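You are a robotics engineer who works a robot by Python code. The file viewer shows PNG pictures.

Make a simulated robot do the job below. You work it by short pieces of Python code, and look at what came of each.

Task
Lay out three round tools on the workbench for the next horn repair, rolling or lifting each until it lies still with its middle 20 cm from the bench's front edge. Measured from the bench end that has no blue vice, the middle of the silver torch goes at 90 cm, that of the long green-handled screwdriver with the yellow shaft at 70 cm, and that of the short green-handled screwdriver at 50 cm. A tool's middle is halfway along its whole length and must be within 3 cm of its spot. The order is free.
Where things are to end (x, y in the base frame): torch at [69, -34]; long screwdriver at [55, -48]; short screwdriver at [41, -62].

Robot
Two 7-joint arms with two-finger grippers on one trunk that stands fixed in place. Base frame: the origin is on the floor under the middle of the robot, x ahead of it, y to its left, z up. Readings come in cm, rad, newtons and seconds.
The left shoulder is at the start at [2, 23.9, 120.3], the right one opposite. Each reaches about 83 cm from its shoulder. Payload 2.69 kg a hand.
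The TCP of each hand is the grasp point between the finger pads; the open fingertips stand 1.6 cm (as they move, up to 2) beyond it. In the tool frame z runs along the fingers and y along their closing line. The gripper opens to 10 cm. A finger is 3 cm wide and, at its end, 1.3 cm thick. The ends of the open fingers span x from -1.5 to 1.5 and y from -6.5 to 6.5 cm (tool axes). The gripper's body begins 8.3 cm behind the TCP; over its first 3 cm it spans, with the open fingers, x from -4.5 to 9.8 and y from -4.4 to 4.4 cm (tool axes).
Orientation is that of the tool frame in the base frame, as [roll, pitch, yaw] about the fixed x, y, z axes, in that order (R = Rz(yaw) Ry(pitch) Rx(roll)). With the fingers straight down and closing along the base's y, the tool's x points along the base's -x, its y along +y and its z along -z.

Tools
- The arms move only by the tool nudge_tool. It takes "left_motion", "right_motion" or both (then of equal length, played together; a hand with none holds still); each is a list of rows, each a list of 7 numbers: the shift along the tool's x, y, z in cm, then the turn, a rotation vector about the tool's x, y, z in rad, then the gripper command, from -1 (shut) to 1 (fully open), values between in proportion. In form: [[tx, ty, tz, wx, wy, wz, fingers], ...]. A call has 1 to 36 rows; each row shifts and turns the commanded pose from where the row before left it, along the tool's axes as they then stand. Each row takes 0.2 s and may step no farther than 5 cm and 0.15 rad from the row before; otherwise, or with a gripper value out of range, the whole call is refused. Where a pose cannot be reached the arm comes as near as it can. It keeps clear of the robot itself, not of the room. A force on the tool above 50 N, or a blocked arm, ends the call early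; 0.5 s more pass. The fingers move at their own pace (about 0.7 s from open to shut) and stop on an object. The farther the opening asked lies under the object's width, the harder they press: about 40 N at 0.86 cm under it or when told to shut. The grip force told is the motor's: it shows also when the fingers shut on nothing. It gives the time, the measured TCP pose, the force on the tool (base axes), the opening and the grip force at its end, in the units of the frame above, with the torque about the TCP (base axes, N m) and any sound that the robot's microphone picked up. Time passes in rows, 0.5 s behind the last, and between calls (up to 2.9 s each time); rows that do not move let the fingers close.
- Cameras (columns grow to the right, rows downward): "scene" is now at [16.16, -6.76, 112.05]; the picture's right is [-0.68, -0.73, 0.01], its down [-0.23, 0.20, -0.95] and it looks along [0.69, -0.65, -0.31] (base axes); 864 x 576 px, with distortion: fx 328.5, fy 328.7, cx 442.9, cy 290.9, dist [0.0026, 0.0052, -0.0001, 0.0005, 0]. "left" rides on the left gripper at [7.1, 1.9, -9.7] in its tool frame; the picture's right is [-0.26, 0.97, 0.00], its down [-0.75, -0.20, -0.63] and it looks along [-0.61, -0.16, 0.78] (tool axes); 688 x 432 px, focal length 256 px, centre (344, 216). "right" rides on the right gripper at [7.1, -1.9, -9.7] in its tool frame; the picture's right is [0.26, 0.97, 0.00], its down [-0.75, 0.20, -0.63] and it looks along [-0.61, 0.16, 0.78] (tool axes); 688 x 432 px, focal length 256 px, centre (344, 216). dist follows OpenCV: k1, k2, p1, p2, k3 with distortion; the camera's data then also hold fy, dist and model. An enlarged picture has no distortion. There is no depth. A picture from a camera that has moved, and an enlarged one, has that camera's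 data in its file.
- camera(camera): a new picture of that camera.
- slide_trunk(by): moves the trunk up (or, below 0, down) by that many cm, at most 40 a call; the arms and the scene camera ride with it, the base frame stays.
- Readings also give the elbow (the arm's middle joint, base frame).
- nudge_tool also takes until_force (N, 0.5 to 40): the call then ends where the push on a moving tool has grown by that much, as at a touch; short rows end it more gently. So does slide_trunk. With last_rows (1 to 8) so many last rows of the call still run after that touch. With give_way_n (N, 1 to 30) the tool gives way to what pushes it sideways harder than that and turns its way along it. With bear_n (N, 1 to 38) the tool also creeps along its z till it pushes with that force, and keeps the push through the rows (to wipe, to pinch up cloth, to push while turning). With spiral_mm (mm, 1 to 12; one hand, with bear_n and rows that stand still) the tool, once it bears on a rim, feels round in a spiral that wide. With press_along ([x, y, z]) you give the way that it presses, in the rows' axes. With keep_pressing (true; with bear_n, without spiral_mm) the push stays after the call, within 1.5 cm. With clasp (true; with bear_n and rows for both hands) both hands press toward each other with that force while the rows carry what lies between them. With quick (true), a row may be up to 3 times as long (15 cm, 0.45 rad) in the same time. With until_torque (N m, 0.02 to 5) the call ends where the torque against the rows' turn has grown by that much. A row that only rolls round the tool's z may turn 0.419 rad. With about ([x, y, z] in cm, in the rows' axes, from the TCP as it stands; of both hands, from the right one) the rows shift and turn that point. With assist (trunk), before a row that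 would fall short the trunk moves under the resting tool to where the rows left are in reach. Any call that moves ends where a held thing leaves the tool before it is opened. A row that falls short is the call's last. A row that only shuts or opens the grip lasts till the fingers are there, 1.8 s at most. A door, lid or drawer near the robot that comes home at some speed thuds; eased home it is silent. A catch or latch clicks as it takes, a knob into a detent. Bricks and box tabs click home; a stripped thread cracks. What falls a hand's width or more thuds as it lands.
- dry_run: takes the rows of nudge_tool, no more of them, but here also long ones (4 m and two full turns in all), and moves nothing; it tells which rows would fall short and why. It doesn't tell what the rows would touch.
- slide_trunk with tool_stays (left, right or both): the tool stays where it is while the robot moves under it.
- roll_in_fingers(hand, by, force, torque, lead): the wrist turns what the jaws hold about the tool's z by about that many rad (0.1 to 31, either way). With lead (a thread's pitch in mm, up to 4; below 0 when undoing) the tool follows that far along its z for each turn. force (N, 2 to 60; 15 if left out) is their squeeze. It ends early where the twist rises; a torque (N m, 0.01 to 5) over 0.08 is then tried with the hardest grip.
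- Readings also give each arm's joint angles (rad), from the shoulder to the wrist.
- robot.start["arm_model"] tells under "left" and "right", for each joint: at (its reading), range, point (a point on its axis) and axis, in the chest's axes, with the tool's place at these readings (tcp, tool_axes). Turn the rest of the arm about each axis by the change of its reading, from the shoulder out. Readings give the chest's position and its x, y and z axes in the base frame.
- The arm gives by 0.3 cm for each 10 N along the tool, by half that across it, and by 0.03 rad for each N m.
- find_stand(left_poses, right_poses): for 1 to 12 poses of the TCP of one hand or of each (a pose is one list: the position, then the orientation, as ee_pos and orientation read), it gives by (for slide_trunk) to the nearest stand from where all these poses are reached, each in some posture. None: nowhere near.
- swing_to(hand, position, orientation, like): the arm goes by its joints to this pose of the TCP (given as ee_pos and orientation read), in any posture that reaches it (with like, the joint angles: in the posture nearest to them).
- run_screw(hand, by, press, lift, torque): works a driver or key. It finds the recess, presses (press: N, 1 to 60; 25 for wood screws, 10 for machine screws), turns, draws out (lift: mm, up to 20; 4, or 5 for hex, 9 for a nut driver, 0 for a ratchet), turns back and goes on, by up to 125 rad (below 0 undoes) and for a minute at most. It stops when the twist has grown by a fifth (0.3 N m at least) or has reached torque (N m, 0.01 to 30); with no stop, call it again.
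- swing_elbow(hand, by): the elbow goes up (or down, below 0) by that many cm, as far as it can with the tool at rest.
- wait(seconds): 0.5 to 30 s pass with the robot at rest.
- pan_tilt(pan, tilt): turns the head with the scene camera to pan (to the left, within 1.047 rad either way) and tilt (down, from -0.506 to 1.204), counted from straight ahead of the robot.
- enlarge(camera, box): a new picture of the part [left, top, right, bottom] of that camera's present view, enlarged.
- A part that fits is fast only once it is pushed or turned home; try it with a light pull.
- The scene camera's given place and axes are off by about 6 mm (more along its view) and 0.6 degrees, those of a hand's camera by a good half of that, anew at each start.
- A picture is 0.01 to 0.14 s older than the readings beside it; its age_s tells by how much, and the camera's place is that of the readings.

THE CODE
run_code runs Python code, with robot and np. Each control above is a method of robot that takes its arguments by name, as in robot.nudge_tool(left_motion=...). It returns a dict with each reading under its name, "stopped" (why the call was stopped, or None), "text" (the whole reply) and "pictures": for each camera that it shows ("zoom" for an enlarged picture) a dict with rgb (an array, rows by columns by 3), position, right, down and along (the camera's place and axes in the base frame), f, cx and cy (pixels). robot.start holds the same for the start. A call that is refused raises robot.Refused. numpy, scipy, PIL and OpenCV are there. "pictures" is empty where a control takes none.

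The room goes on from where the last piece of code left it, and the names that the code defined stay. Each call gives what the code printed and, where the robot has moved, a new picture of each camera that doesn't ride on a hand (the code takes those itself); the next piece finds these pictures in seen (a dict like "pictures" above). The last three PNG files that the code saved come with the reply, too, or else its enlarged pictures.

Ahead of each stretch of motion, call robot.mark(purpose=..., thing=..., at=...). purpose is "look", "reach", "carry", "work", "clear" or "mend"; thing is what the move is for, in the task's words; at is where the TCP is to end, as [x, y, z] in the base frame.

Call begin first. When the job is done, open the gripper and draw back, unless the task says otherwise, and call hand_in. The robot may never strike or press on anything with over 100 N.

Request:
begin()

```text
The code runs in /workdir/runs/start0.
t: 0.0
left_ee_pos: [42.95, -5.1, 110.11]
left_orientation: [3.14, -0.002, -3.141]
left_ft_force: [-0.1, 0.8, 0.8]
left_wrist_torque: [-0.02, 0.02, -0.01]
left_opening: 9.99
left_gripper_force: 0.0
left_joint angles: [2.485, -0.204, 0.744, 1.494, -0.361, -1.042, 0.902]
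left_elbow: [22.63, 15.39, 143.74]
right_ee_pos: [29.42, -39.77, 119.06]
right_orientation: [3.136, -0.016, 3.14]
right_ft_force: [-0.3, 1.0, 0.5]
right_wrist_torque: [-0.03, 0.03, 0.02]
right_opening: 10.02
right_gripper_force: 0.1
right_joint angles: [3.0, -0.192, -0.735, 2.107, 0.274, -1.075, -0.857]
right_elbow: [8.58, -19.87, 151.69]
trunk travel left (down, up): [-43.0, 26.0]
chest position: [2.1, -0.15, 120.24]
chest axes: [[0.9999, 0.0005, -0.0172], [-0.0005, 1.0, 0.0001], [0.0172, 0.0, 0.9999]]
head pan, tilt: [-0.752, 0.302]
at 0 s; pictures: scene
```

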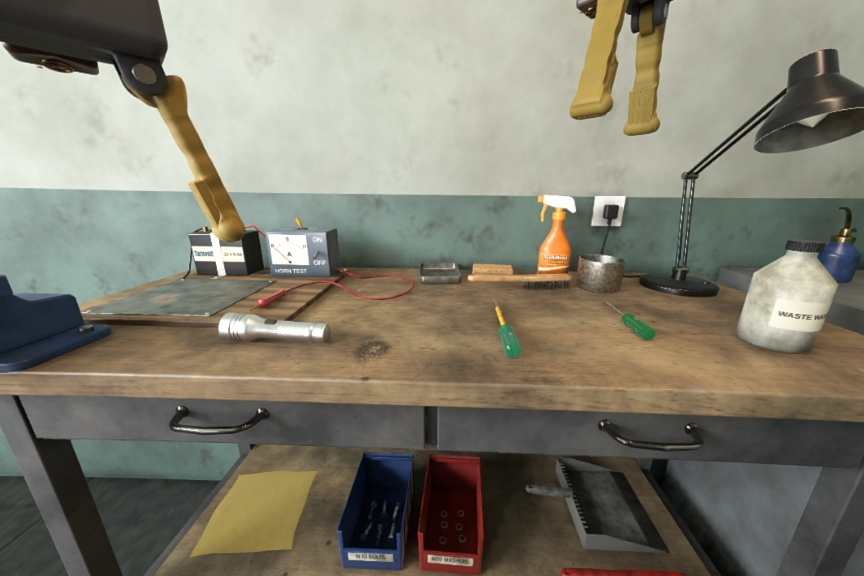

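```python
import json
from PIL import Image
print(robot.start.keys())
for k,v in robot.start.items():
    if k not in ('pictures','text'): print(k, v)
P={}
for c in ['scene','left','right']:
    r=robot.camera(camera=c)
    p=r['pictures'][c]; P[c]=p
    print(c,{k:v for k,v in p.items() if k!='rgb'})
    Image.fromarray(p['rgb']).save(f'{c}0.png')
```

```text
dict_keys(['stopped', 'text', 't', 'left_ee_pos', 'left_orientation', 'left_ft_force', 'left_wrist_torque', 'left_opening', 'left_gripper_force', 'left_joint angles', 'left_elbow', 'right_ee_pos', 'right_orientation', 'right_ft_force', 'right_wrist_torque', 'right_opening', 'right_gripper_force', 'right_joint angles', 'right_elbow', 'trunk travel left (down, up)', 'chest position', 'chest axes', 'head pan, tilt', 'pictures', 'arm_model'])
stopped None
t 0.0
left_ee_pos [42.95, -5.1, 110.11]
left_orientation [3.14, -0.002, -3.141]
left_ft_force [-0.1, 0.8, 0.8]
left_wrist_torque [-0.02, 0.02, -0.01]
left_opening 9.99
left_gripper_force 0.0
left_joint angles [2.485, -0.204, 0.744, 1.494, -0.361, -1.042, 0.902]
left_elbow [22.63, 15.39, 143.74]
right_ee_pos [29.42, -39.77, 119.06]
right_orientation [3.136, -0.016, 3.14]
right_ft_force [-0.3, 1.0, 0.5]
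right_wrist_torque [-0.03, 0.03, 0.02]
right_opening 10.02
right_gripper_force 0.1
right_joint angles [3.0, -0.192, -0.735, 2.107, 0.274, -1.075, -0.857]
right_elbow [8.58, -19.87, 151.69]
trunk travel left (down, up) [-43.0, 26.0]
chest position [2.1, -0.15, 120.24]
chest axes [[0.9999, 0.0005, -0.0172], [-0.0005, 1.0, 0.0001], [0.0172, 0.0, 0.9999]]
head pan, tilt [-0.752, 0.302]
arm_model {'left': {'at': [2.4857, -0.2049, 0.74368, 1.49348, -0.36198, -1.04283, 0.90234], 'range': [[-1.15192, 2.96706], [-0.40143, 2.56563], [-2.56563, 2.56563], [0.03491, 2.51327], [-2.86234, 2.86234], [-2.00713, 2.00713], [-3.00197, 3.00197]], 'point': [[-0.07, 16.99, 0.04], [-0.07, 23.89, 0.04], [5.57, 21.92, 7.64], [20.25, 15.37, 23.76], [27.12, 8.48, 21.57], [38.3, -5.21, 11.71], [38.48, -5.2, 6.21]], 'axis': [[0.0, -1.0, 0.0001], [-0.8029, 0.0, 0.5962], [-0.5837, 0.2034, -0.7861], [0.6328, 0.7206, -0.2834], [-0.5524, 0.6766, 0.487], [-0.7839, -0.6202, -0.0275], [-0.0335, -0.002, 0.9994]], 'slides': [False, False, False, False, False, False, False], 'tcp': [38.98, -5.17, -8.78], 'tool_axes': [[-0.9994, -0.0006, -0.0335], [-0.0007, 1.0, 0.002], [0.0335, 0.002, -0.9994]]}, 'right': {'at': [3.00057, -0.19181, -0.73513, 2.10644, 0.27419, -1.07512, -0.85731], 'range': [[-1.15192, 2.96706], [-0.40143, 2.56563], [-2.56563, 2.56563], [0.03491, 2.51327], [-2.86234, 2.86234], [-2.00713, 2.00713], [-3.00197, 3.00197]], 'point': [[-0.07, -16.97, 0.04], [-0.07, -23.87, 0.04], [1.1, -22.03, 9.47], [6.06, -19.67, 31.55], [13.07, -26.5, 29.64], [24.91, -39.93, 20.19], [25.01, -39.91, 14.69]], 'axis': [[0.0, -1.0, 0.0001], [0.9923, 0.0, -0.1236], [0.1213, 0.1907, 0.9741], [0.648, 0.7281, -0.2232], [0.5847, -0.6635, -0.4668], [-0.756, -0.6544, -0.0169], [0.0193, 0.0035, -0.9998]], 'slides': [False, False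, False, False, False, False, False], 'tcp': [25.3, -39.86, -0.3], 'tool_axes': [[-0.9998, 0.0001, -0.0193], [0.0001, 1.0, 0.0035], [0.0193, 0.0035, -0.9998]]}}
scene {'position': array([ 16.16,  -6.76, 112.05]), 'right': array([-0.6831, -0.7303,  0.0117]), 'down': array([-0.2333,  0.203 , -0.951 ]), 'along': array([ 0.6921, -0.6523, -0.309 ]), 'f': 328.5, 'cx': 442.9, 'cy': 290.9, 'fy': 328.7, 'dist': array([ 0.0026,  0.0052, -0.0001,  0.0005,  0.    ]), 'model': 'radial', 'age_s': 0.03}
left {'position': array([ 35.73,  -3.31, 119.77]), 'right': array([0.2569, 0.9664, 0.002 ]), 'down': array([ 0.7508, -0.2008,  0.6293]), 'along': array([ 0.6085, -0.1601, -0.7772]), 'f': 255.7, 'cx': 344.0, 'cy': 216.0, 'age_s': 0.04}
right {'position': array([ 22.48, -41.7 , 128.78]), 'right': array([-0.2585,  0.966 ,  0.0071]), 'down': array([0.7591, 0.1986, 0.62  ]), 'along': array([ 0.5974,  0.1657, -0.7847]), 'f': 255.7, 'cx': 344.0, 'cy': 216.0, 'age_s': 0.014}
at 0 s; pictures: scene0.png, left0.png, right0.png
```

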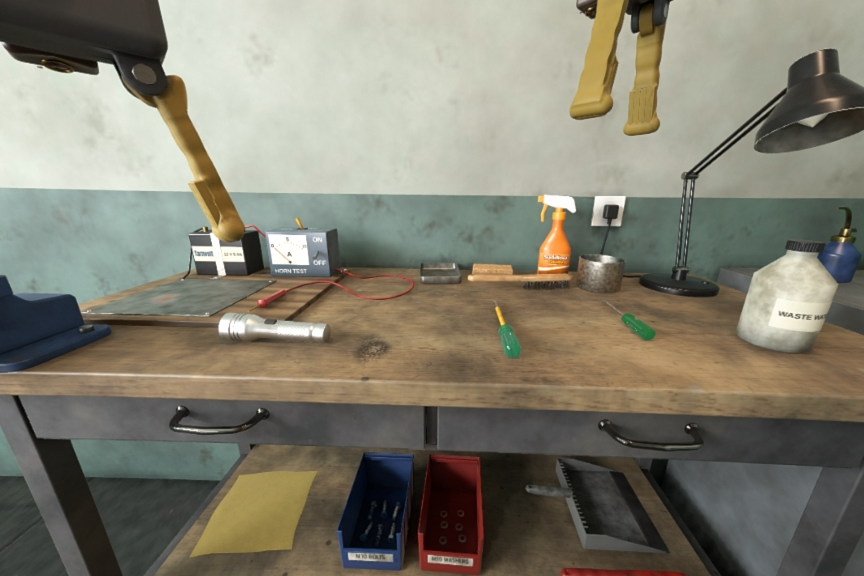

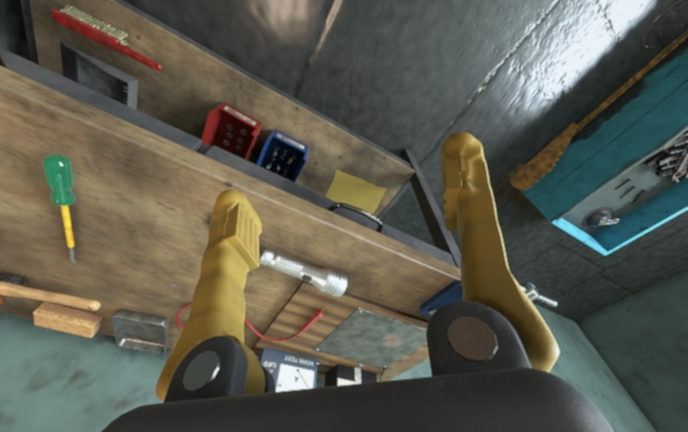

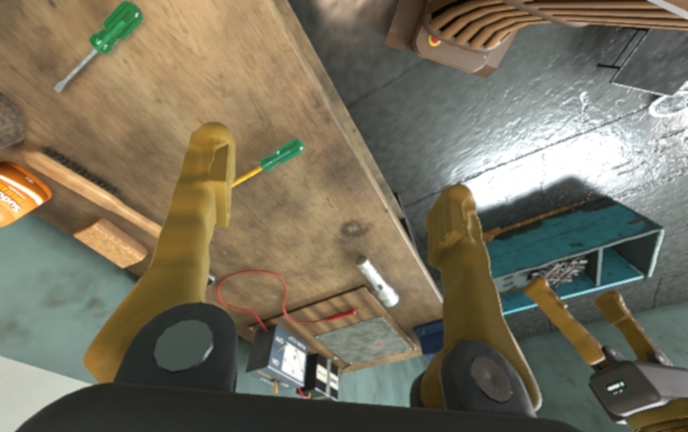

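```python
Z={}
def zoom(cam,box,name):
    r=robot.enlarge(camera=cam,box=box)
    p=r['pictures']['zoom']; Z[name]=p
    print(name,p['rgb'].shape,{k:v for k,v in p.items() if k!='rgb'})
    Image.fromarray(p['rgb']).save(name+'.png')
    return p
zoom('scene',[200,280,350,380],'s_torch')
zoom('scene',[440,280,590,380],'s_long')
zoom('scene',[560,270,710,370],'s_short')
```

```text
s_torch (576, 864, 3) {'position': array([ 16.16,  -6.76, 112.05]), 'right': array([-0.6831, -0.7303,  0.0117]), 'down': array([-0.2333,  0.203 , -0.951 ]), 'along': array([ 0.6921, -0.6523, -0.309 ]), 'f': 1892.9, 'cx': 1398.3, 'cy': 62.9, 'age_s': 0.03}
s_long (576, 864, 3) {'position': array([ 16.16,  -6.76, 112.05]), 'right': array([-0.6831, -0.7303,  0.0117]), 'down': array([-0.2333,  0.203 , -0.951 ]), 'along': array([ 0.6921, -0.6523, -0.309 ]), 'f': 1892.9, 'cx': 17.0, 'cy': 62.9, 'age_s': 0.03}
s_short (576, 864, 3) {'position': array([ 16.16,  -6.76, 112.05]), 'right': array([-0.6831, -0.7303,  0.0117]), 'down': array([-0.2333,  0.203 , -0.951 ]), 'along': array([ 0.6921, -0.6523, -0.309 ]), 'f': 1894.4, 'cx': -671.5, 'cy': 120.3, 'age_s': 0.03}
at 0 s; pictures: s_torch.png, s_long.png, s_short.png
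```

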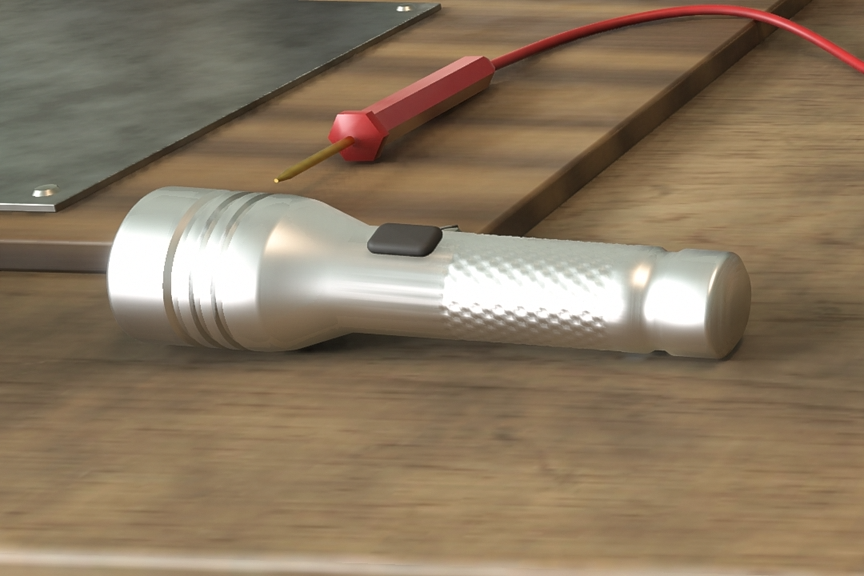

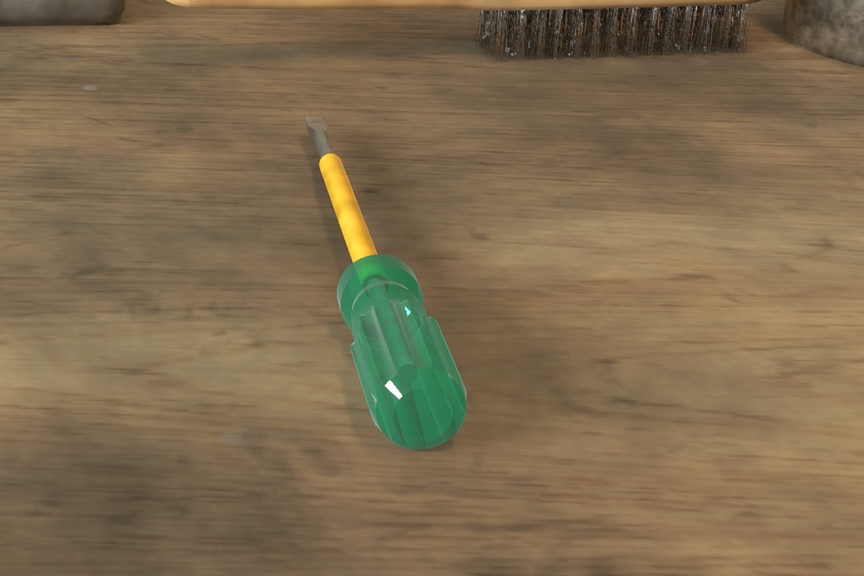

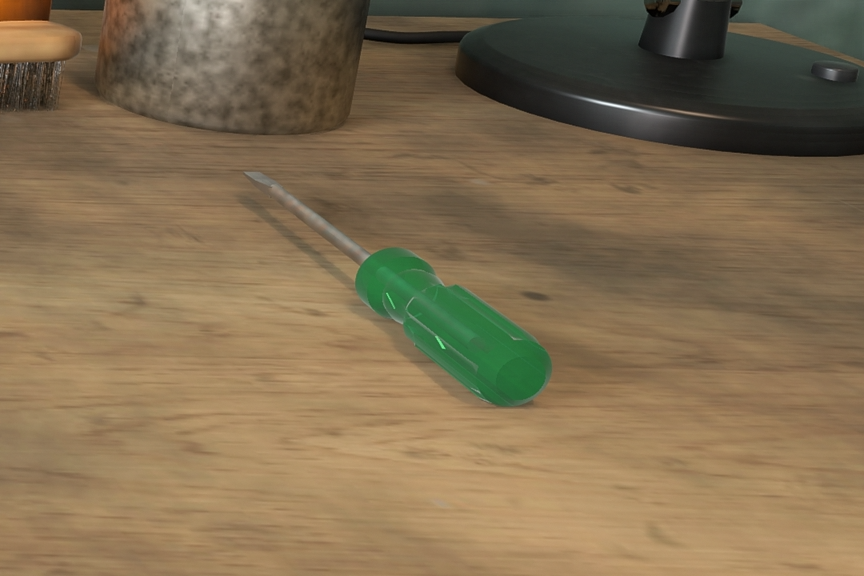

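```python
zoom('left',[240,225,380,320],'l_torch')
zoom('left',[0,140,200,275],'l_long')
zoom('right',[20,0,180,105],'r_short')
```

```text
l_torch (432, 688, 3) {'position': array([ 35.73,  -3.31, 119.77]), 'right': array([0.2569, 0.9664, 0.002 ]), 'down': array([ 0.7508, -0.2008,  0.6293]), 'along': array([ 0.6085, -0.1601, -0.7772]), 'f': 1162.8, 'cx': 498.6, 'cy': -40.9, 'age_s': 0.04}
l_long (432, 688, 3) {'position': array([ 35.73,  -3.31, 119.77]), 'right': array([0.2569, 0.9664, 0.002 ]), 'down': array([ 0.7508, -0.2008,  0.6293]), 'along': array([ 0.6085, -0.1601, -0.7772]), 'f': 818.3, 'cx': 1100.8, 'cy': 243.2, 'age_s': 0.04}
r_short (432, 688, 3) {'position': array([ 22.48, -41.7 , 128.78]), 'right': array([-0.2585,  0.966 ,  0.0071]), 'down': array([0.7591, 0.1986, 0.62  ]), 'along': array([ 0.5974,  0.1657, -0.7847]), 'f': 1052.1, 'cx': 1347.9, 'cy': 888.7, 'age_s': 0.014}
at 0 s; pictures: l_torch.png, l_long.png, r_short.png
```

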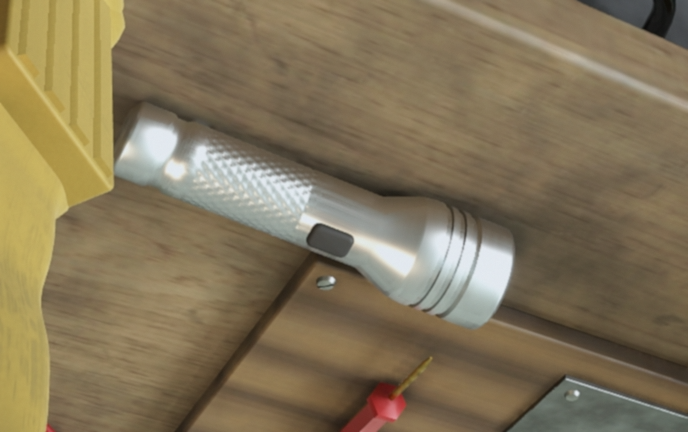

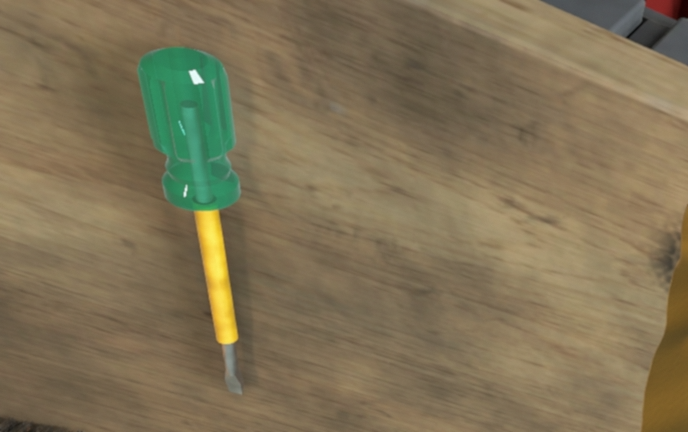

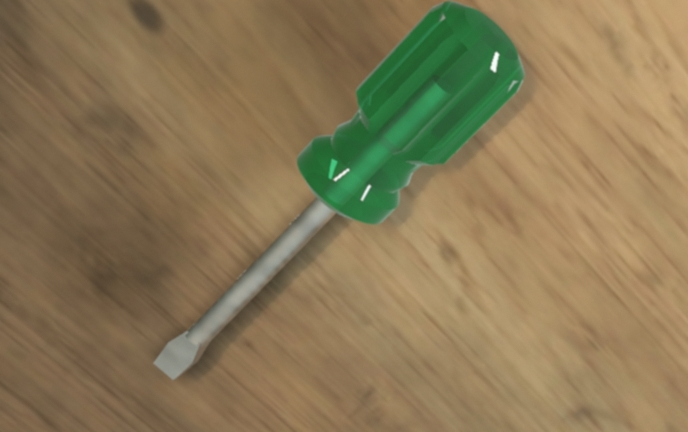

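```python
zoom('right',[320,240,440,320],'r_torch')
zoom('right',[210,120,330,200],'r_long')
```

```text
r_torch (432, 688, 3) {'position': array([ 22.48, -41.7 , 128.78]), 'right': array([-0.2585,  0.966 ,  0.0071]), 'down': array([0.7591, 0.1986, 0.62  ]), 'along': array([ 0.5974,  0.1657, -0.7847]), 'f': 1380.9, 'cx': 149.6, 'cy': -129.6, 'age_s': 0.014}
r_long (432, 688, 3) {'position': array([ 22.48, -41.7 , 128.78]), 'right': array([-0.2585,  0.966 ,  0.0071]), 'down': array([0.7591, 0.1986, 0.62  ]), 'along': array([ 0.5974,  0.1657, -0.7847]), 'f': 1380.9, 'cx': 743.6, 'cy': 518.4, 'age_s': 0.014}
at 0 s; pictures: r_torch.png, r_long.png
```

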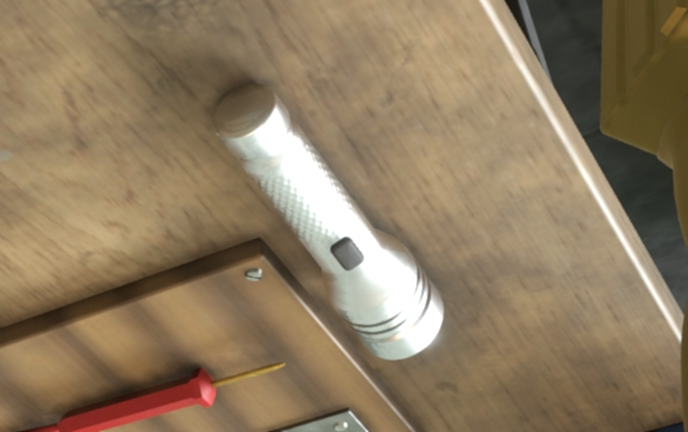

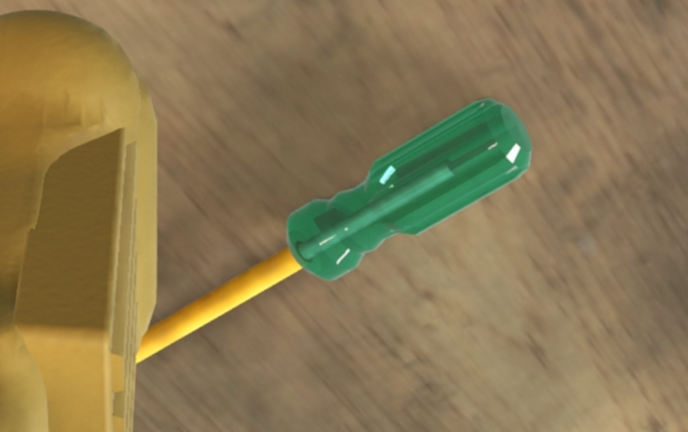

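```python
import cv2
def ray(p,u,v):
    fx=p['f']; fy=p.get('fy',fx)
    x=(u-p['cx'])/fx; y=(v-p['cy'])/fy
    if 'dist' in p:
        K=np.array([[fx,0,p['cx']],[0,fy,p['cy']],[0,0,1.]])
        x,y=cv2.undistortPoints(np.array([[[u,v]]],float),K,np.array(p['dist']))[0,0]
    d=np.array(p['along'])+x*np.array(p['right'])+y*np.array(p['down'])
    return np.array(p['position'],float),d/np.linalg.norm(d)
def tri(*obs):
    A=np.zeros((3,3));b=np.zeros(3);R=[]
    for p,u,v in obs:
        o,d=ray(p,u,v);M=np.eye(3)-np.outer(d,d);A+=M;b+=M@o;R.append((o,M))
    X=np.linalg.solve(A,b)
    return X.round(2),[round(float(np.linalg.norm(M@(X-o))),2) for o,M in R]
def onz(p,u,v,z):
    o,d=ray(p,u,v);return (o+d*(z-o[2])/d[2]).round(2)
def proj(p,X):
    d=np.array(X,float)-p['position'];z=d@p['along']
    return np.array([p['cx']+p['f']*(d@p['right'])/z,p['cy']+p.get('fy',p['f'])*(d@p['down'])/z])
print('torch button',tri((Z['s_torch'],405,236),(Z['l_torch'],330,241),(Z['r_torch'],347,253)))
print('probe tip',tri((Z['s_torch'],276,181),(Z['l_torch'],431,357),(Z['r_torch'],284,365)))
print('plate screw',tri((Z['s_torch'],45,189),(Z['l_torch'],572,396),(Z['r_torch'],340,427)))
print('plate corner',tri((Z['s_torch'],55,205),(Z['l_torch'],566,377),(Z['r_torch'],349,410)))
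print('torch tail',tri((Z['s_torch'],729,305),(Z['r_torch'],244,110)))
print('long tip',tri((Z['s_long'],314,117),(Z['l_long'],235,392)))
print('long yellow end',tri((Z['s_long'],330,157),(Z['l_long'],227,342)))
print('long yellow base',tri((Z['s_long'],368,267),(Z['l_long'],205,203),(Z['r_long'],303,255)))
print('long butt',tri((Z['s_long'],422,412),(Z['l_long'],180,60),(Z['r_long'],513,128)))
print('short tip',tri((Z['s_short'],252,173),(Z['r_short'],163,371)))
print('short butt',tri((Z['s_short'],520,377),(Z['r_short'],485,35)))
print('white spot',tri((Z['s_long'],232,439),(Z['l_long'],337,107),(Z['r_long'],588,243)))
```

```text
torch button (array([ 70.22, -19.59,  90.97]), [0.32, 0.28, 0.12])
probe tip (array([ 81.17, -18.81,  89.64]), [0.37, 0.26, 0.13])
plate screw (array([ 87.26, -13.51,  88.92]), [0.38, 0.29, 0.1])
plate corner (array([ 85.79, -13.51,  88.78]), [0.39, 0.32, 0.09])
torch tail (array([ 64.02, -26.18,  89.13]), [0.11, 0.11])
long tip (array([ 58.83, -62.87,  87.34]), [0.05, 0.05])
long yellow end (array([ 55.18, -59.12,  87.62]), [0.11, 0.11])
long yellow base (array([ 46.55, -49.72,  88.77]), [0.28, 0.33, 0.37])
long butt (array([ 40.54, -43.94,  88.67]), [0.15, 0.3, 0.27])
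short tip (array([ 41.64, -79.46,  88.13]), [0.09, 0.09])
short butt (array([ 28.67, -66.24,  88.44]), [0.16, 0.16])
white spot (array([ 44.35, -41.  ,  87.41]), [0.18, 0.3, 0.24])
at 0 s; pictures: none, as the robot has not moved
```

```python
ZB=87.3
es=np.array([1,1,0])/2**.5; ed=np.array([1,-1,0])/2**.5
def projN(p,X):
    d=X-p['position'];z=d@p['along'];x=(d@p['right'])/z;y=(d@p['down'])/z
    if 'dist' in p:
        k1,k2,p1,p2,k3=p['dist'];r2=x*x+y*y;k=1+k1*r2+k2*r2*r2
        x,y=x*k+2*p1*x*y+p2*(r2+2*x*x),y*k+p1*(r2+2*y*y)+2*p2*x*y
    u=p['cx']+p['f']*x;v=p['cy']+p.get('fy',p['f'])*y
    u=np.where(z>0,u,-10);return u,v
T={'torch':[69,-34],'long':[55,-48],'short':[41,-62]}
def ortho(p,z,name,s0=70,s1=-75,d0=125,d1=45,k=8):
    S,D=np.meshgrid(np.arange(s0,s1,-1/k),np.arange(d0,d1,-1/k))
    X=S[...,None]*es+D[...,None]*ed+np.array([0,0,z])
    u,v=projN(p,X)
    im=cv2.remap(p['rgb'],u.astype('f4'),v.astype('f4'),cv2.INTER_CUBIC)
    for s in range(-100,100,10):
        c=int((s0-s)*k);cv2.line(im,(c,0),(c,8),(255,255,0));cv2.putText(im,str(s),(c,20),0,.4,(255,255,0))
    for d in range(0,150,10):
        r=int((d0-d)*k);cv2.line(im,(0,r),(8,r),(255,255,0));cv2.putText(im,str(d),(10,r),0,.4,(255,255,0))
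    for t in T.values():
        t=np.array(t+[0]);cv2.circle(im,(int((s0-t@es)*k),int((d0-t@ed)*k)),3*k,(255,0,255),1)
    Image.fromarray(im).save(name);return im
for c in P: ortho(P[c],ZB,f'o_{c}.png')
```

```text
at 0 s; pictures: o_scene.png, o_left.png, o_right.png
```

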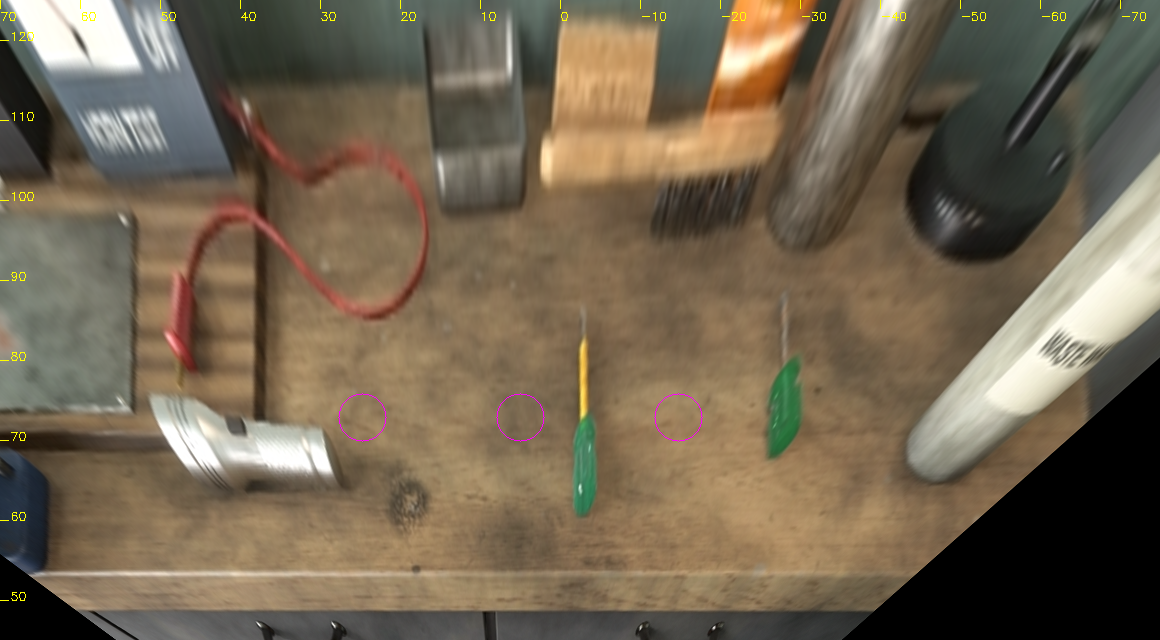

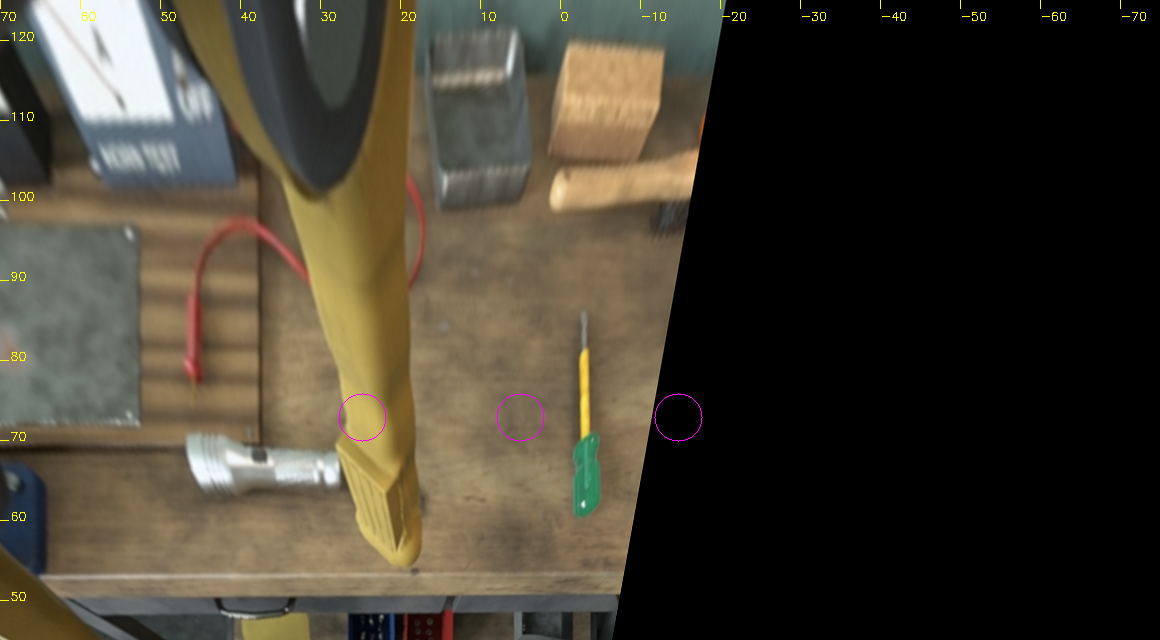

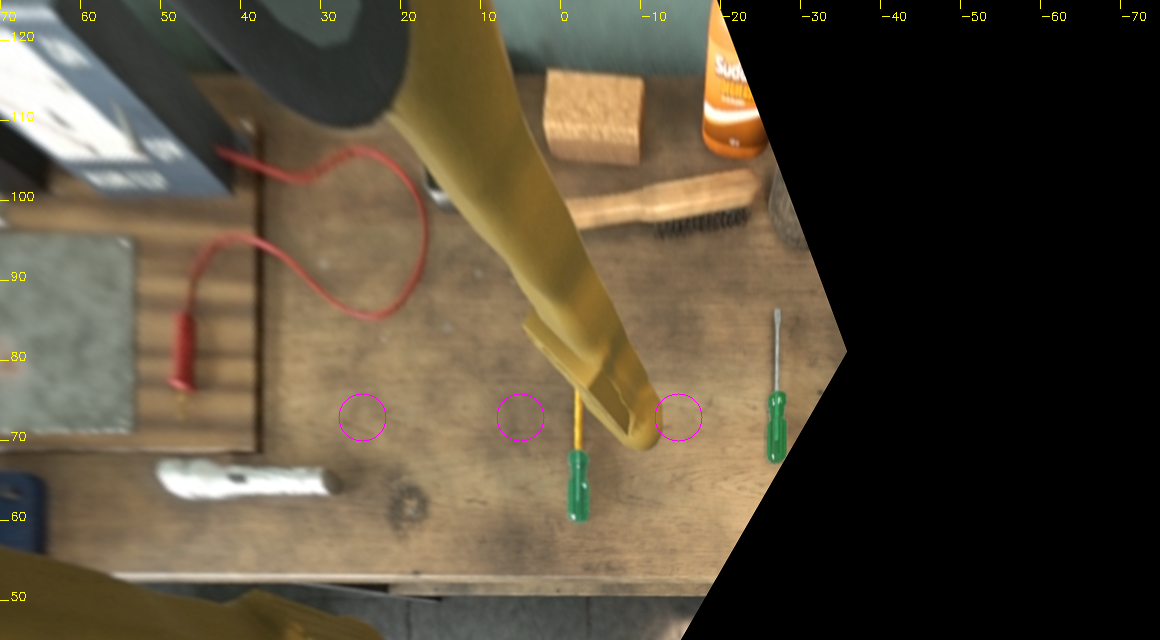

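```python
zoom('scene',[510,0,720,140],'s_rf')
zoom('scene',[0,20,345,250],'s_lf')
```

```text
s_rf (576, 864, 3) {'position': array([ 16.16,  -6.76, 112.05]), 'right': array([-0.6831, -0.7303,  0.0117]), 'down': array([-0.2333,  0.203 , -0.951 ]), 'along': array([ 0.6921, -0.6523, -0.309 ]), 'f': 1357.6, 'cx': -273.7, 'cy': 1194.4, 'age_s': 0.03}
s_lf (576, 864, 3) {'position': array([ 16.16,  -6.76, 112.05]), 'right': array([-0.6831, -0.7303,  0.0117]), 'down': array([-0.2333,  0.203 , -0.951 ]), 'along': array([ 0.6921, -0.6523, -0.309 ]), 'f': 824.9, 'cx': 1097.4, 'cy': 676.5, 'age_s': 0.03}
at 0 s; pictures: s_rf.png, s_lf.png
```

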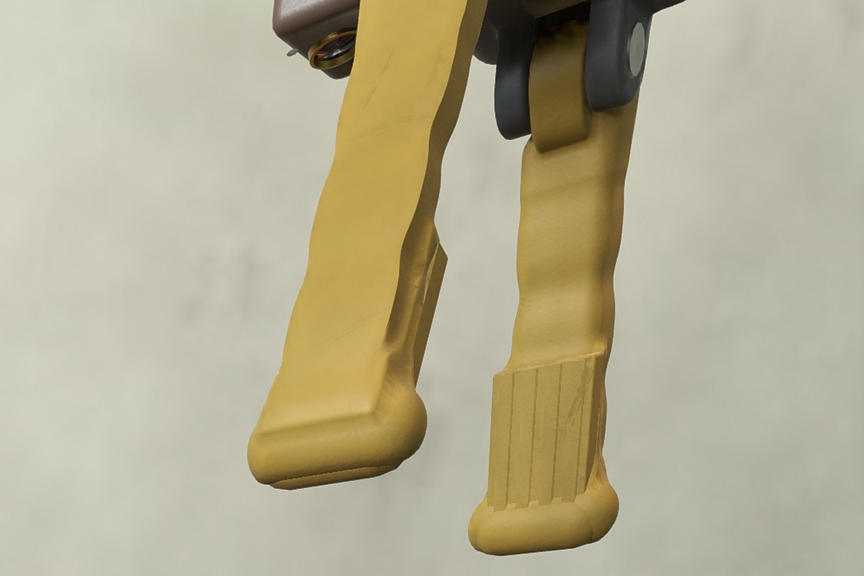

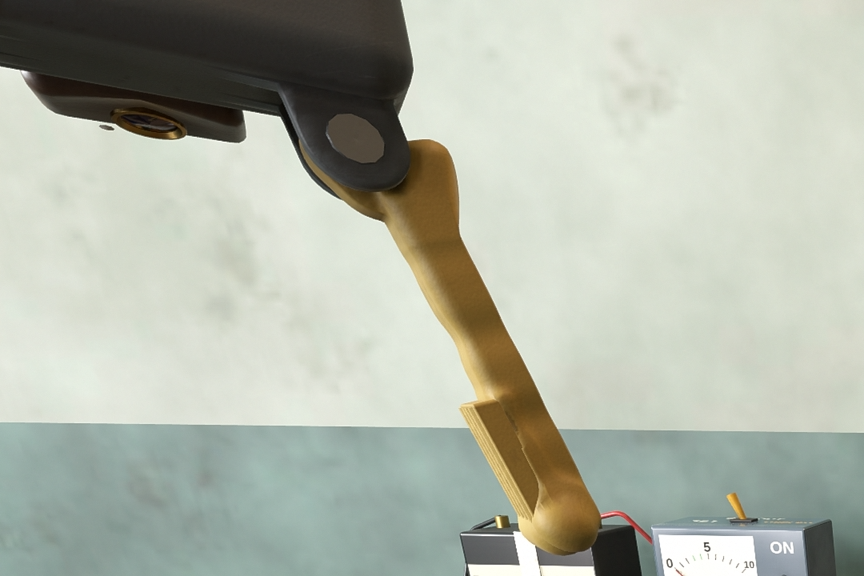

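```python
from scipy.spatial.transform import Rotation as Rot, Slerp
def onx(p,u,v,x):
    o,d=ray(p,u,v);return o+d*(x-o[0])/d[0]
L=np.array(robot.start['left_ee_pos'])
for n,(u,v,dx) in dict(pivot=(355,138,-1.5),padtop=(472,403,-1.2),padbot=(530,515,-1.2),tipc=(566,518,-1.0),tipend=(570,555,-0.8),tipout=(601,520,-0.8)).items():
    print(n,(onx(Z['s_lf'],u,v,L[0]+dx)-L).round(2))
def sd(X): X=np.array(X,float);return np.array([X@es,X@ed,X[2]]).round(2)
def xyz(s,d,z): return s*es+d*ed+np.array([0,0,z])
from scipy.optimize import least_squares
def fitcyl(groups,A0,B0,r0):
    A0=np.array(A0,float);B0=np.array(B0,float);a=(B0-A0)/np.linalg.norm(B0-A0);n=np.cross([0,0,1],a);k=np.array([0,0,1.])
    def AB(x): return A0+x[0]*n+x[1]*k,B0+x[2]*n+x[3]*k
    def res(x):
        A,B=AB(x);ax=(B-A)/np.linalg.norm(B-A);out=[]
        for gi,g in enumerate(groups):
            for p,u,v in g:
                o,d=ray(p,u,v);m=np.cross(d,ax);m/=np.linalg.norm(m)
                out.append(abs((o-A)@m)-x[4+gi])
        return out
    s=least_squares(res,[0,0,0,0]+list(r0));A,B=AB(s.x)
    return A,B,s.x[4:].round(2),np.abs(s.fun).max().round(2)
s,l,r=Z['s_torch'],Z['l_torch'],Z['r_torch']
barrel=[(s,480,234),(s,640,246),(s,380,335),(s,630,352),(l,200,124),(l,370,192),(l,170,195),(l,300,248),(r,250,175),(r,320,265),(r,305,143),(r,365,220)]
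head=[(s,170,186),(s,290,194),(s,160,345),(s,270,351),(l,430,198),(l,500,225),(l,400,304),(l,465,327),(r,340,306),(r,372,348),(r,412,258),(r,438,293)]
A,B,rr,e=fitcyl([barrel,head],xyz(26.8,63.7,88.9),xyz(45,63.6,89.6),[1.5,2.2]);print('torch',sd(A),sd(B),rr,e)
def circle_pts(C,ax,r):
    n=np.cross(ax,[0,0,1]);n/=np.linalg.norm(n);m=np.cross(ax,n);t=np.linspace(0,2*np.pi,60)
    return C+r*(np.outer(np.cos(t),n)+np.outer(np.sin(t),m))
ax=(B-A)/np.linalg.norm(B-A)
for nm in ['s_torch','l_torch','r_torch']:
    p=Z[nm];im=p['rgb'].copy()
    for t,rad in [(0,rr[0]),(7,rr[0]),(17.5,rr[1])]:
        u,v=projN(p,circle_pts(A+t*ax,ax,rad));cv2.polylines(im,[np.c_[u,v].round().astype(np.int32)],True,(255,0,255),1)
    Image.fromarray(im).save('f_'+nm+'.png')
```

```text
pivot [-1.5  -3.87  7.16]
padtop [-1.2  -4.96  1.89]
padbot [-1.2  -5.68 -0.83]
tipc [-1.   -6.5  -0.99]
tipend [-0.8  -6.47 -2.  ]
tipout [-0.8  -7.35 -1.13]
torch [26.8  64.16 88.85] [45.   63.64 90.08] [1.47 2.15] 0.17
at 0 s; pictures: f_s_torch.png, f_l_torch.png, f_r_torch.png
```

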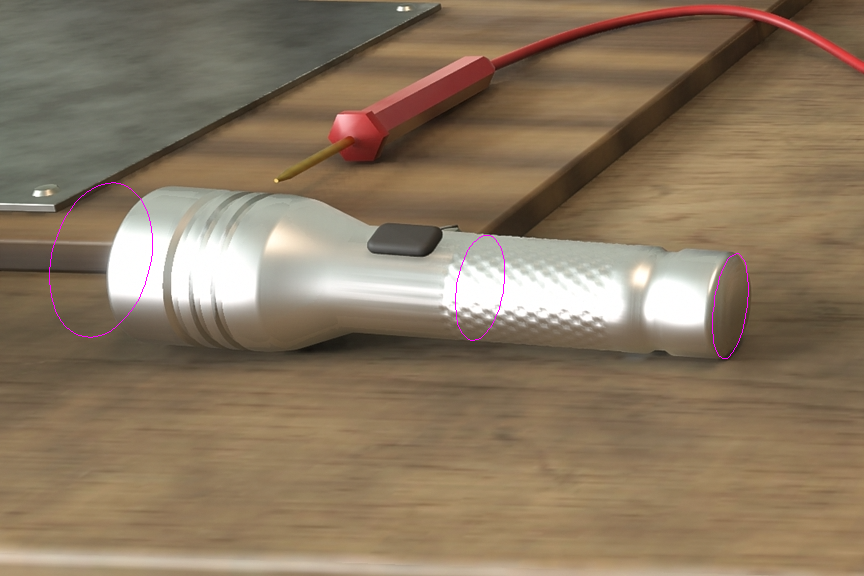

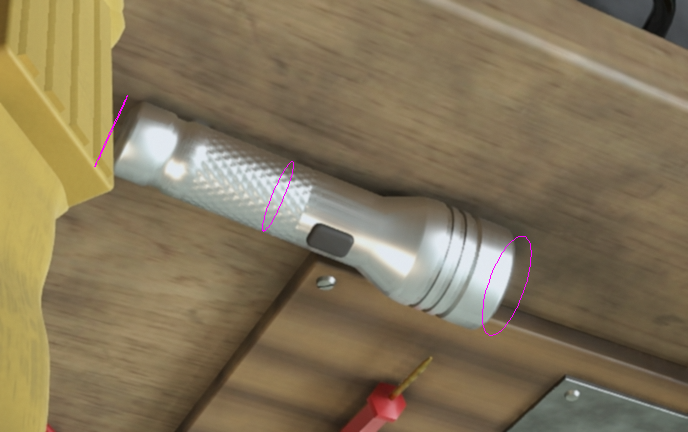

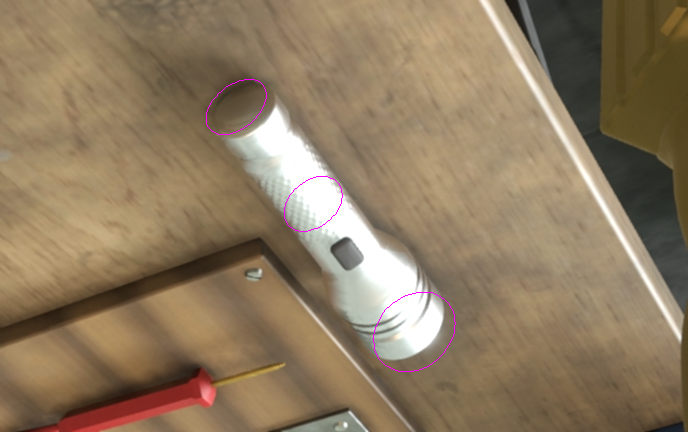

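```python
R0=np.diag([-1.,1,-1])
def Rt(yaw,tilt=0,side=0):
    # yaw: azimuth (deg) the fingers lean toward; tilt: lean about closing line
    return Rot.from_euler('z',yaw,degrees=True)*Rot.from_euler('x',side,degrees=True)*Rot.from_euler('y',-tilt,degrees=True)*Rot.from_matrix(R0)
ST={'r':robot.start,'g':1.0}
def cur():
    r=ST['r'];return np.array(r['right_ee_pos'],float),Rot.from_euler('xyz',r['right_orientation'])
def rows_from(poses,start=None):
    p,R=start or cur();rows=[]
    for q,Q,g in poses:
        rows.append([float(v) for v in np.r_[R.inv().apply(np.array(q)-p),(R.inv()*Q).as_rotvec(),g]]);p,R=np.array(q),Q
    return rows
def G(w): return w/5-1
print(Rt(45,28).as_matrix().round(2))
plan=[(xyz(-26.8,71,99),Rt(-45),G(6)),(xyz(-26.8,71,89.6),Rt(-45),G(6)),(xyz(-20,69,94),Rt(-45),G(6)),(xyz(-15,67.6,89.6),Rt(-45),G(6)),(xyz(-10,66,97),Rt(-45),G(6)),
(xyz(-2.4,64,89.6),Rt(-45),G(6)),(xyz(5,64,89.6),Rt(-45),G(6)),(xyz(8,64,98),Rt(-45),G(6)),(xyz(30,64,99),Rt(44,25),G(6)),(xyz(33,64,89.9),Rt(44,25),G(6)),(xyz(31,64,94),Rt(44,25),G(6)),(xyz(23,72,89.9),Rt(24,25),G(6))]
print(robot.dry_run(right_motion=rows_from(plan))['text'])
for y,t in [(44,20),(44,25),(44,30)]:
    print(y,t,robot.find_stand(right_poses=[list(map(float,np.r_[xyz(33,64,89.9),Rt(y,t).as_euler('xyz')])),list(map(float,np.r_[xyz(23,72,89.9),Rt(24,t).as_euler('xyz')]))])['text'])
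```

```text
[[-0.62 -0.71  0.33]
 [-0.62  0.71  0.33]
 [-0.47  0.   -0.88]]
every row is in reach
44 20 by: None
44 25 by: None
44 30 by: None
at 0 s; pictures: scene
```

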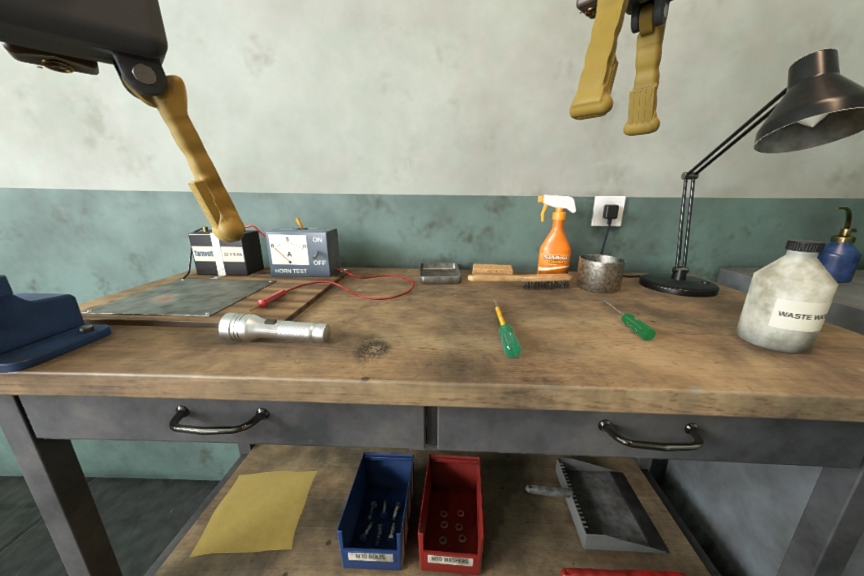

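```python
def fs(*ps): return robot.find_stand(right_poses=[list(map(float,np.r_[p,R.as_euler('xyz')])) for p,R in ps])['text']
sh=np.array([2.04,-24.02,120.28])
def wd(p,R): w=p-20.5*R.apply([0,0,1]);return round(float(np.linalg.norm(w-sh)),1),round(float(np.linalg.norm((w-sh)[:2])),1)
for s_,d_,y,t,sdv in [(33,64,44,25,0),(33,64,44,25,-8),(33,64,44,30,-10),(33,64,44,40,0),(31,64,44,28,0),(35,64,44,25,0),(37,64,44,25,0),(23,72,24,25,0),(23,72,44,25,0),(23,72,0,25,0),(25,71,-45,25,0)]:
    p,R=xyz(s_,d_,89.9),Rt(y,t,sdv)
    print((s_,d_,y,t,sdv),wd(p,R),fs((p,R)),'|',robot.dry_run(right_motion=rows_from(plan[:9]+[(p,R,0)]))['text'])
```

```text
(33, 64, 44, 25, 0) (61.6, 60.4) by: None | every row is in reach
(33, 64, 44, 25, -8) (59.8, 58.6) by: -10.0 | every row is in reach
(33, 64, 44, 30, -10) (58.5, 57.1) by: -10.0 | every row is in reach
(33, 64, 44, 40, 0) (59.3, 57.5) by: -10.0 | every row is in reach
(31, 64, 44, 28, 0) (59.8, 58.5) by: -10.0 | every row is in reach
(35, 64, 44, 25, 0) (62.9, 61.8) by: None | right hand would fall short: row 10 (row 10: the arm is stretched; short by 1.0 cm and 0.0 rad; the last pose is in reach with the trunk moved by -5.0 cm; with assist the robot looks for a place from which the rows are in reach)
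(37, 64, 44, 25, 0) (64.2, 63.2) by: None | right hand would fall short: row 10 (row 10: the arm is stretched; short by 3.3 cm and 0.0 rad; no clear posture reaches the last pose from here; it does with the tool turned by [0.017, -0.506, -0.157] rad about the base axes; with assist the robot looks for a place from which the rows are in reach)
(23, 72, 24, 25, 0) (60.1, 58.9) by: -10.0 | every row is in reach
(23, 72, 44, 25, 0) (62.3, 61.2) by: None | every row is in reach
(23, 72, 0, 25, 0) (58.7, 57.5) by: -10.0 | every row is in reach
(25, 71, -45, 25, 0) (60.9, 59.8) by: None | every row is in reach
at 0 s; pictures: scene
```

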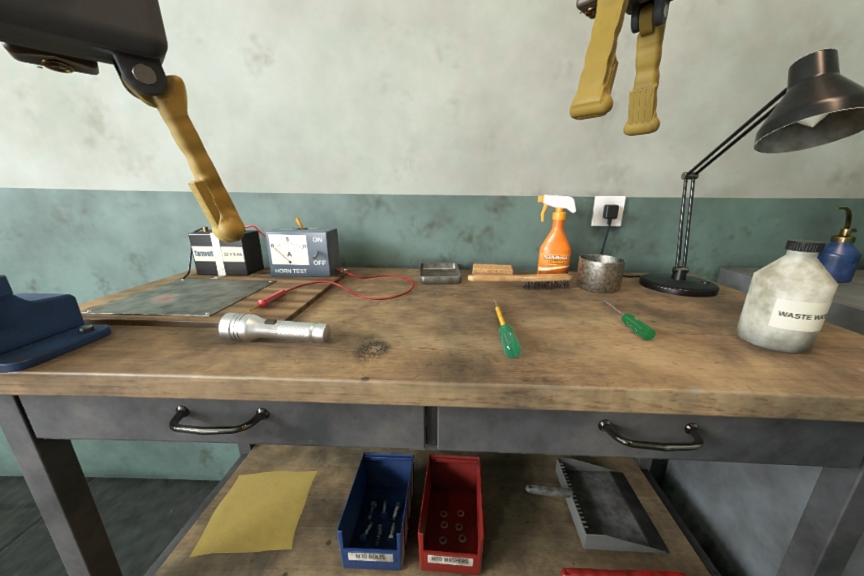

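```python
from math import comb
def show(r):
    ST['r']=r
    print('t',r['t'],'stopped',r['stopped'],'pos',r['right_ee_pos'],'sd',sd(r['right_ee_pos']),'ori',r['right_orientation'],'F',r['right_ft_force'],'T',r['right_wrist_torque'],'open',r['right_opening'],'grip',r['right_gripper_force'],'elbow',r['right_elbow'])
    for k in r:
        if k not in robot.start: print('  ',k,r[k])
def curve(ctrl,R1=None,g1=None,n=None,vmax=4.0,rspan=(0,1),gspan=(0,1),start=None,g0=None):
    p0,Ra=start or cur();R1=Ra if R1 is None else R1
    g0=ST['g'] if g0 is None else g0;g1=g0 if g1 is None else g1
    C=np.array([p0]+list(ctrl));m=len(C)-1;u=np.linspace(0,1,400)
    Bz=sum(np.outer(comb(m,i)*u**i*(1-u)**(m-i),C[i]) for i in range(m+1))
    al=np.r_[0,np.cumsum(np.linalg.norm(np.diff(Bz,axis=0),axis=1))]
    rv=(Ra.inv()*R1).as_rotvec();ang=np.linalg.norm(rv)
    n=max(n or 0,int(np.ceil(max(1.57*al[-1]/vmax,1.57*ang/0.14/(rspan[1]-rspan[0])))),3)
    out=[]
    for i in range(1,n+1):
        f=(1-np.cos(np.pi*i/n))/2
        p=np.array([np.interp(f*al[-1],al,Bz[:,k]) for k in range(3)])
        fr=np.clip((f-rspan[0])/(rspan[1]-rspan[0]),0,1);fg=np.clip((f-gspan[0])/(gspan[1]-gspan[0]),0,1)
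        out.append((p,Ra*Rot.from_rotvec(rv*fr),g0+(g1-g0)*fg))
    return out
def play(poses,**kw):
    r=robot.nudge_tool(right_motion=rows_from(poses),**kw);ST['g']=poses[-1][2];show(r);return r
def pic(c,name):
    p=robot.camera(camera=c)['pictures'][c];Z[name]=p;Image.fromarray(p['rgb']).save(name+'.png');return p
def mark(purpose,thing,at): robot.mark(purpose=purpose,thing=thing,at=[round(float(v),1) for v in at])
pre=xyz(-26.9,71,96)
mark('reach','short green-handled screwdriver',pre)
show(robot.slide_trunk(by=-10))
ps=curve([pre+[0,0,9]],Rt(-45),G(6),rspan=(0,.9),gspan=(0,.8))
d=robot.dry_run(right_motion=rows_from(ps+plan[1:]))['text'];print(len(ps),d)
if 'every row' in d:
    play(ps);pic('right','r1')
```

```text
t 1.9 stopped None pos [29.53, -39.86, 108.99] sd [ -7.3   49.07 108.99] ori [3.135, -0.016, 3.14] F [-0.1, -0.2, -0.6] T [0.0, 0.02, 0.01] open 10.02 grip 0.0 elbow [9.04, -19.84, 141.83]
12 every row is in reach
t 5.6 stopped None pos [30.79, -69.15, 105.13] sd [-27.12  70.67 105.13] ori [3.14, -0.001, 2.357] F [-0.6, 0.1, -0.5] T [-0.04, 0.03, 0.02] open 5.99 grip 0.1 elbow [19.27, -41.51, 131.53]
   right joints allow a turn about the tool's z of [3.84, -3.142]
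at 6 s; pictures: scene, r1.png
```

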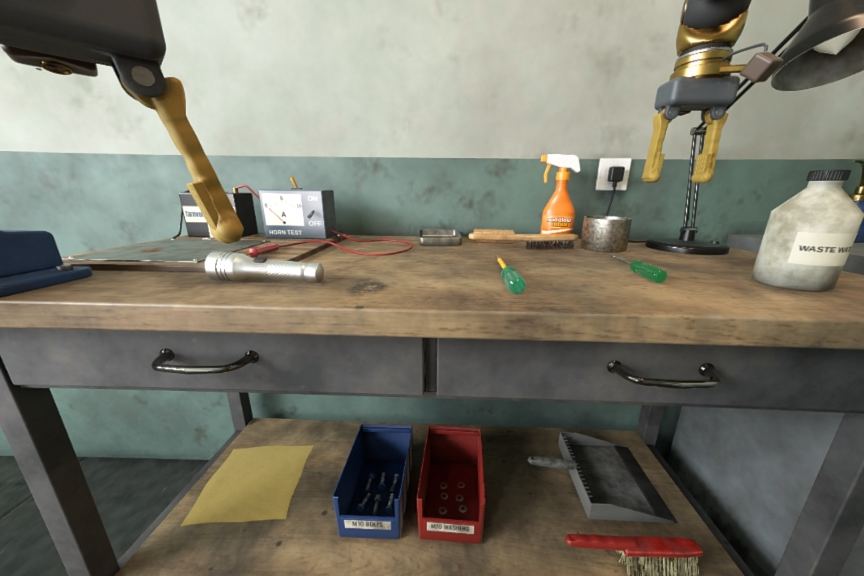

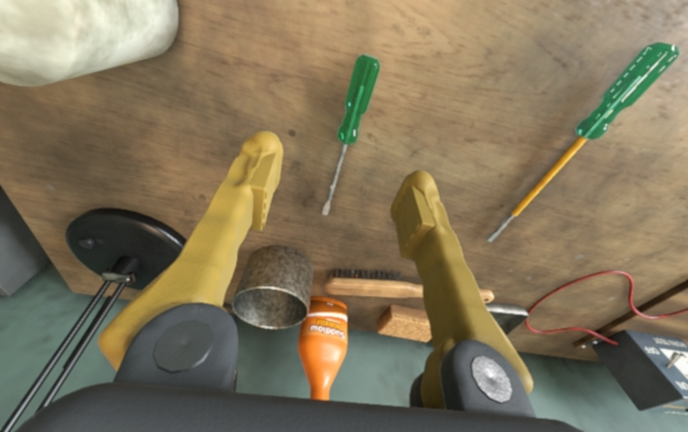

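```python
pic('scene','s1');pic('left','l1')
zoom('right',[210,45,490,221],'r1_short')
zoom('right',[360,35,688,250],'r1_long')
ortho(Z['r1'],ZB,'o_r1.png');
```

```text
r1_short (432, 688, 3) {'position': array([ 24.58, -65.5 , 114.88]), 'right': array([0.4991, 0.8666, 0.0022]), 'down': array([ 0.6736, -0.3896,  0.6281]), 'along': array([ 0.5451, -0.312 , -0.7781]), 'f': 627.7, 'cx': 329.3, 'cy': 419.7, 'age_s': 0.019}
r1_long (432, 688, 3) {'position': array([ 24.58, -65.5 , 114.88]), 'right': array([0.4991, 0.8666, 0.0022]), 'down': array([ 0.6736, -0.3896,  0.6281]), 'along': array([ 0.5451, -0.312 , -0.7781]), 'f': 513.8, 'cx': -3.2, 'cy': 363.7, 'age_s': 0.019}
at 6 s; pictures: r1_short.png, r1_long.png, o_r1.png
```

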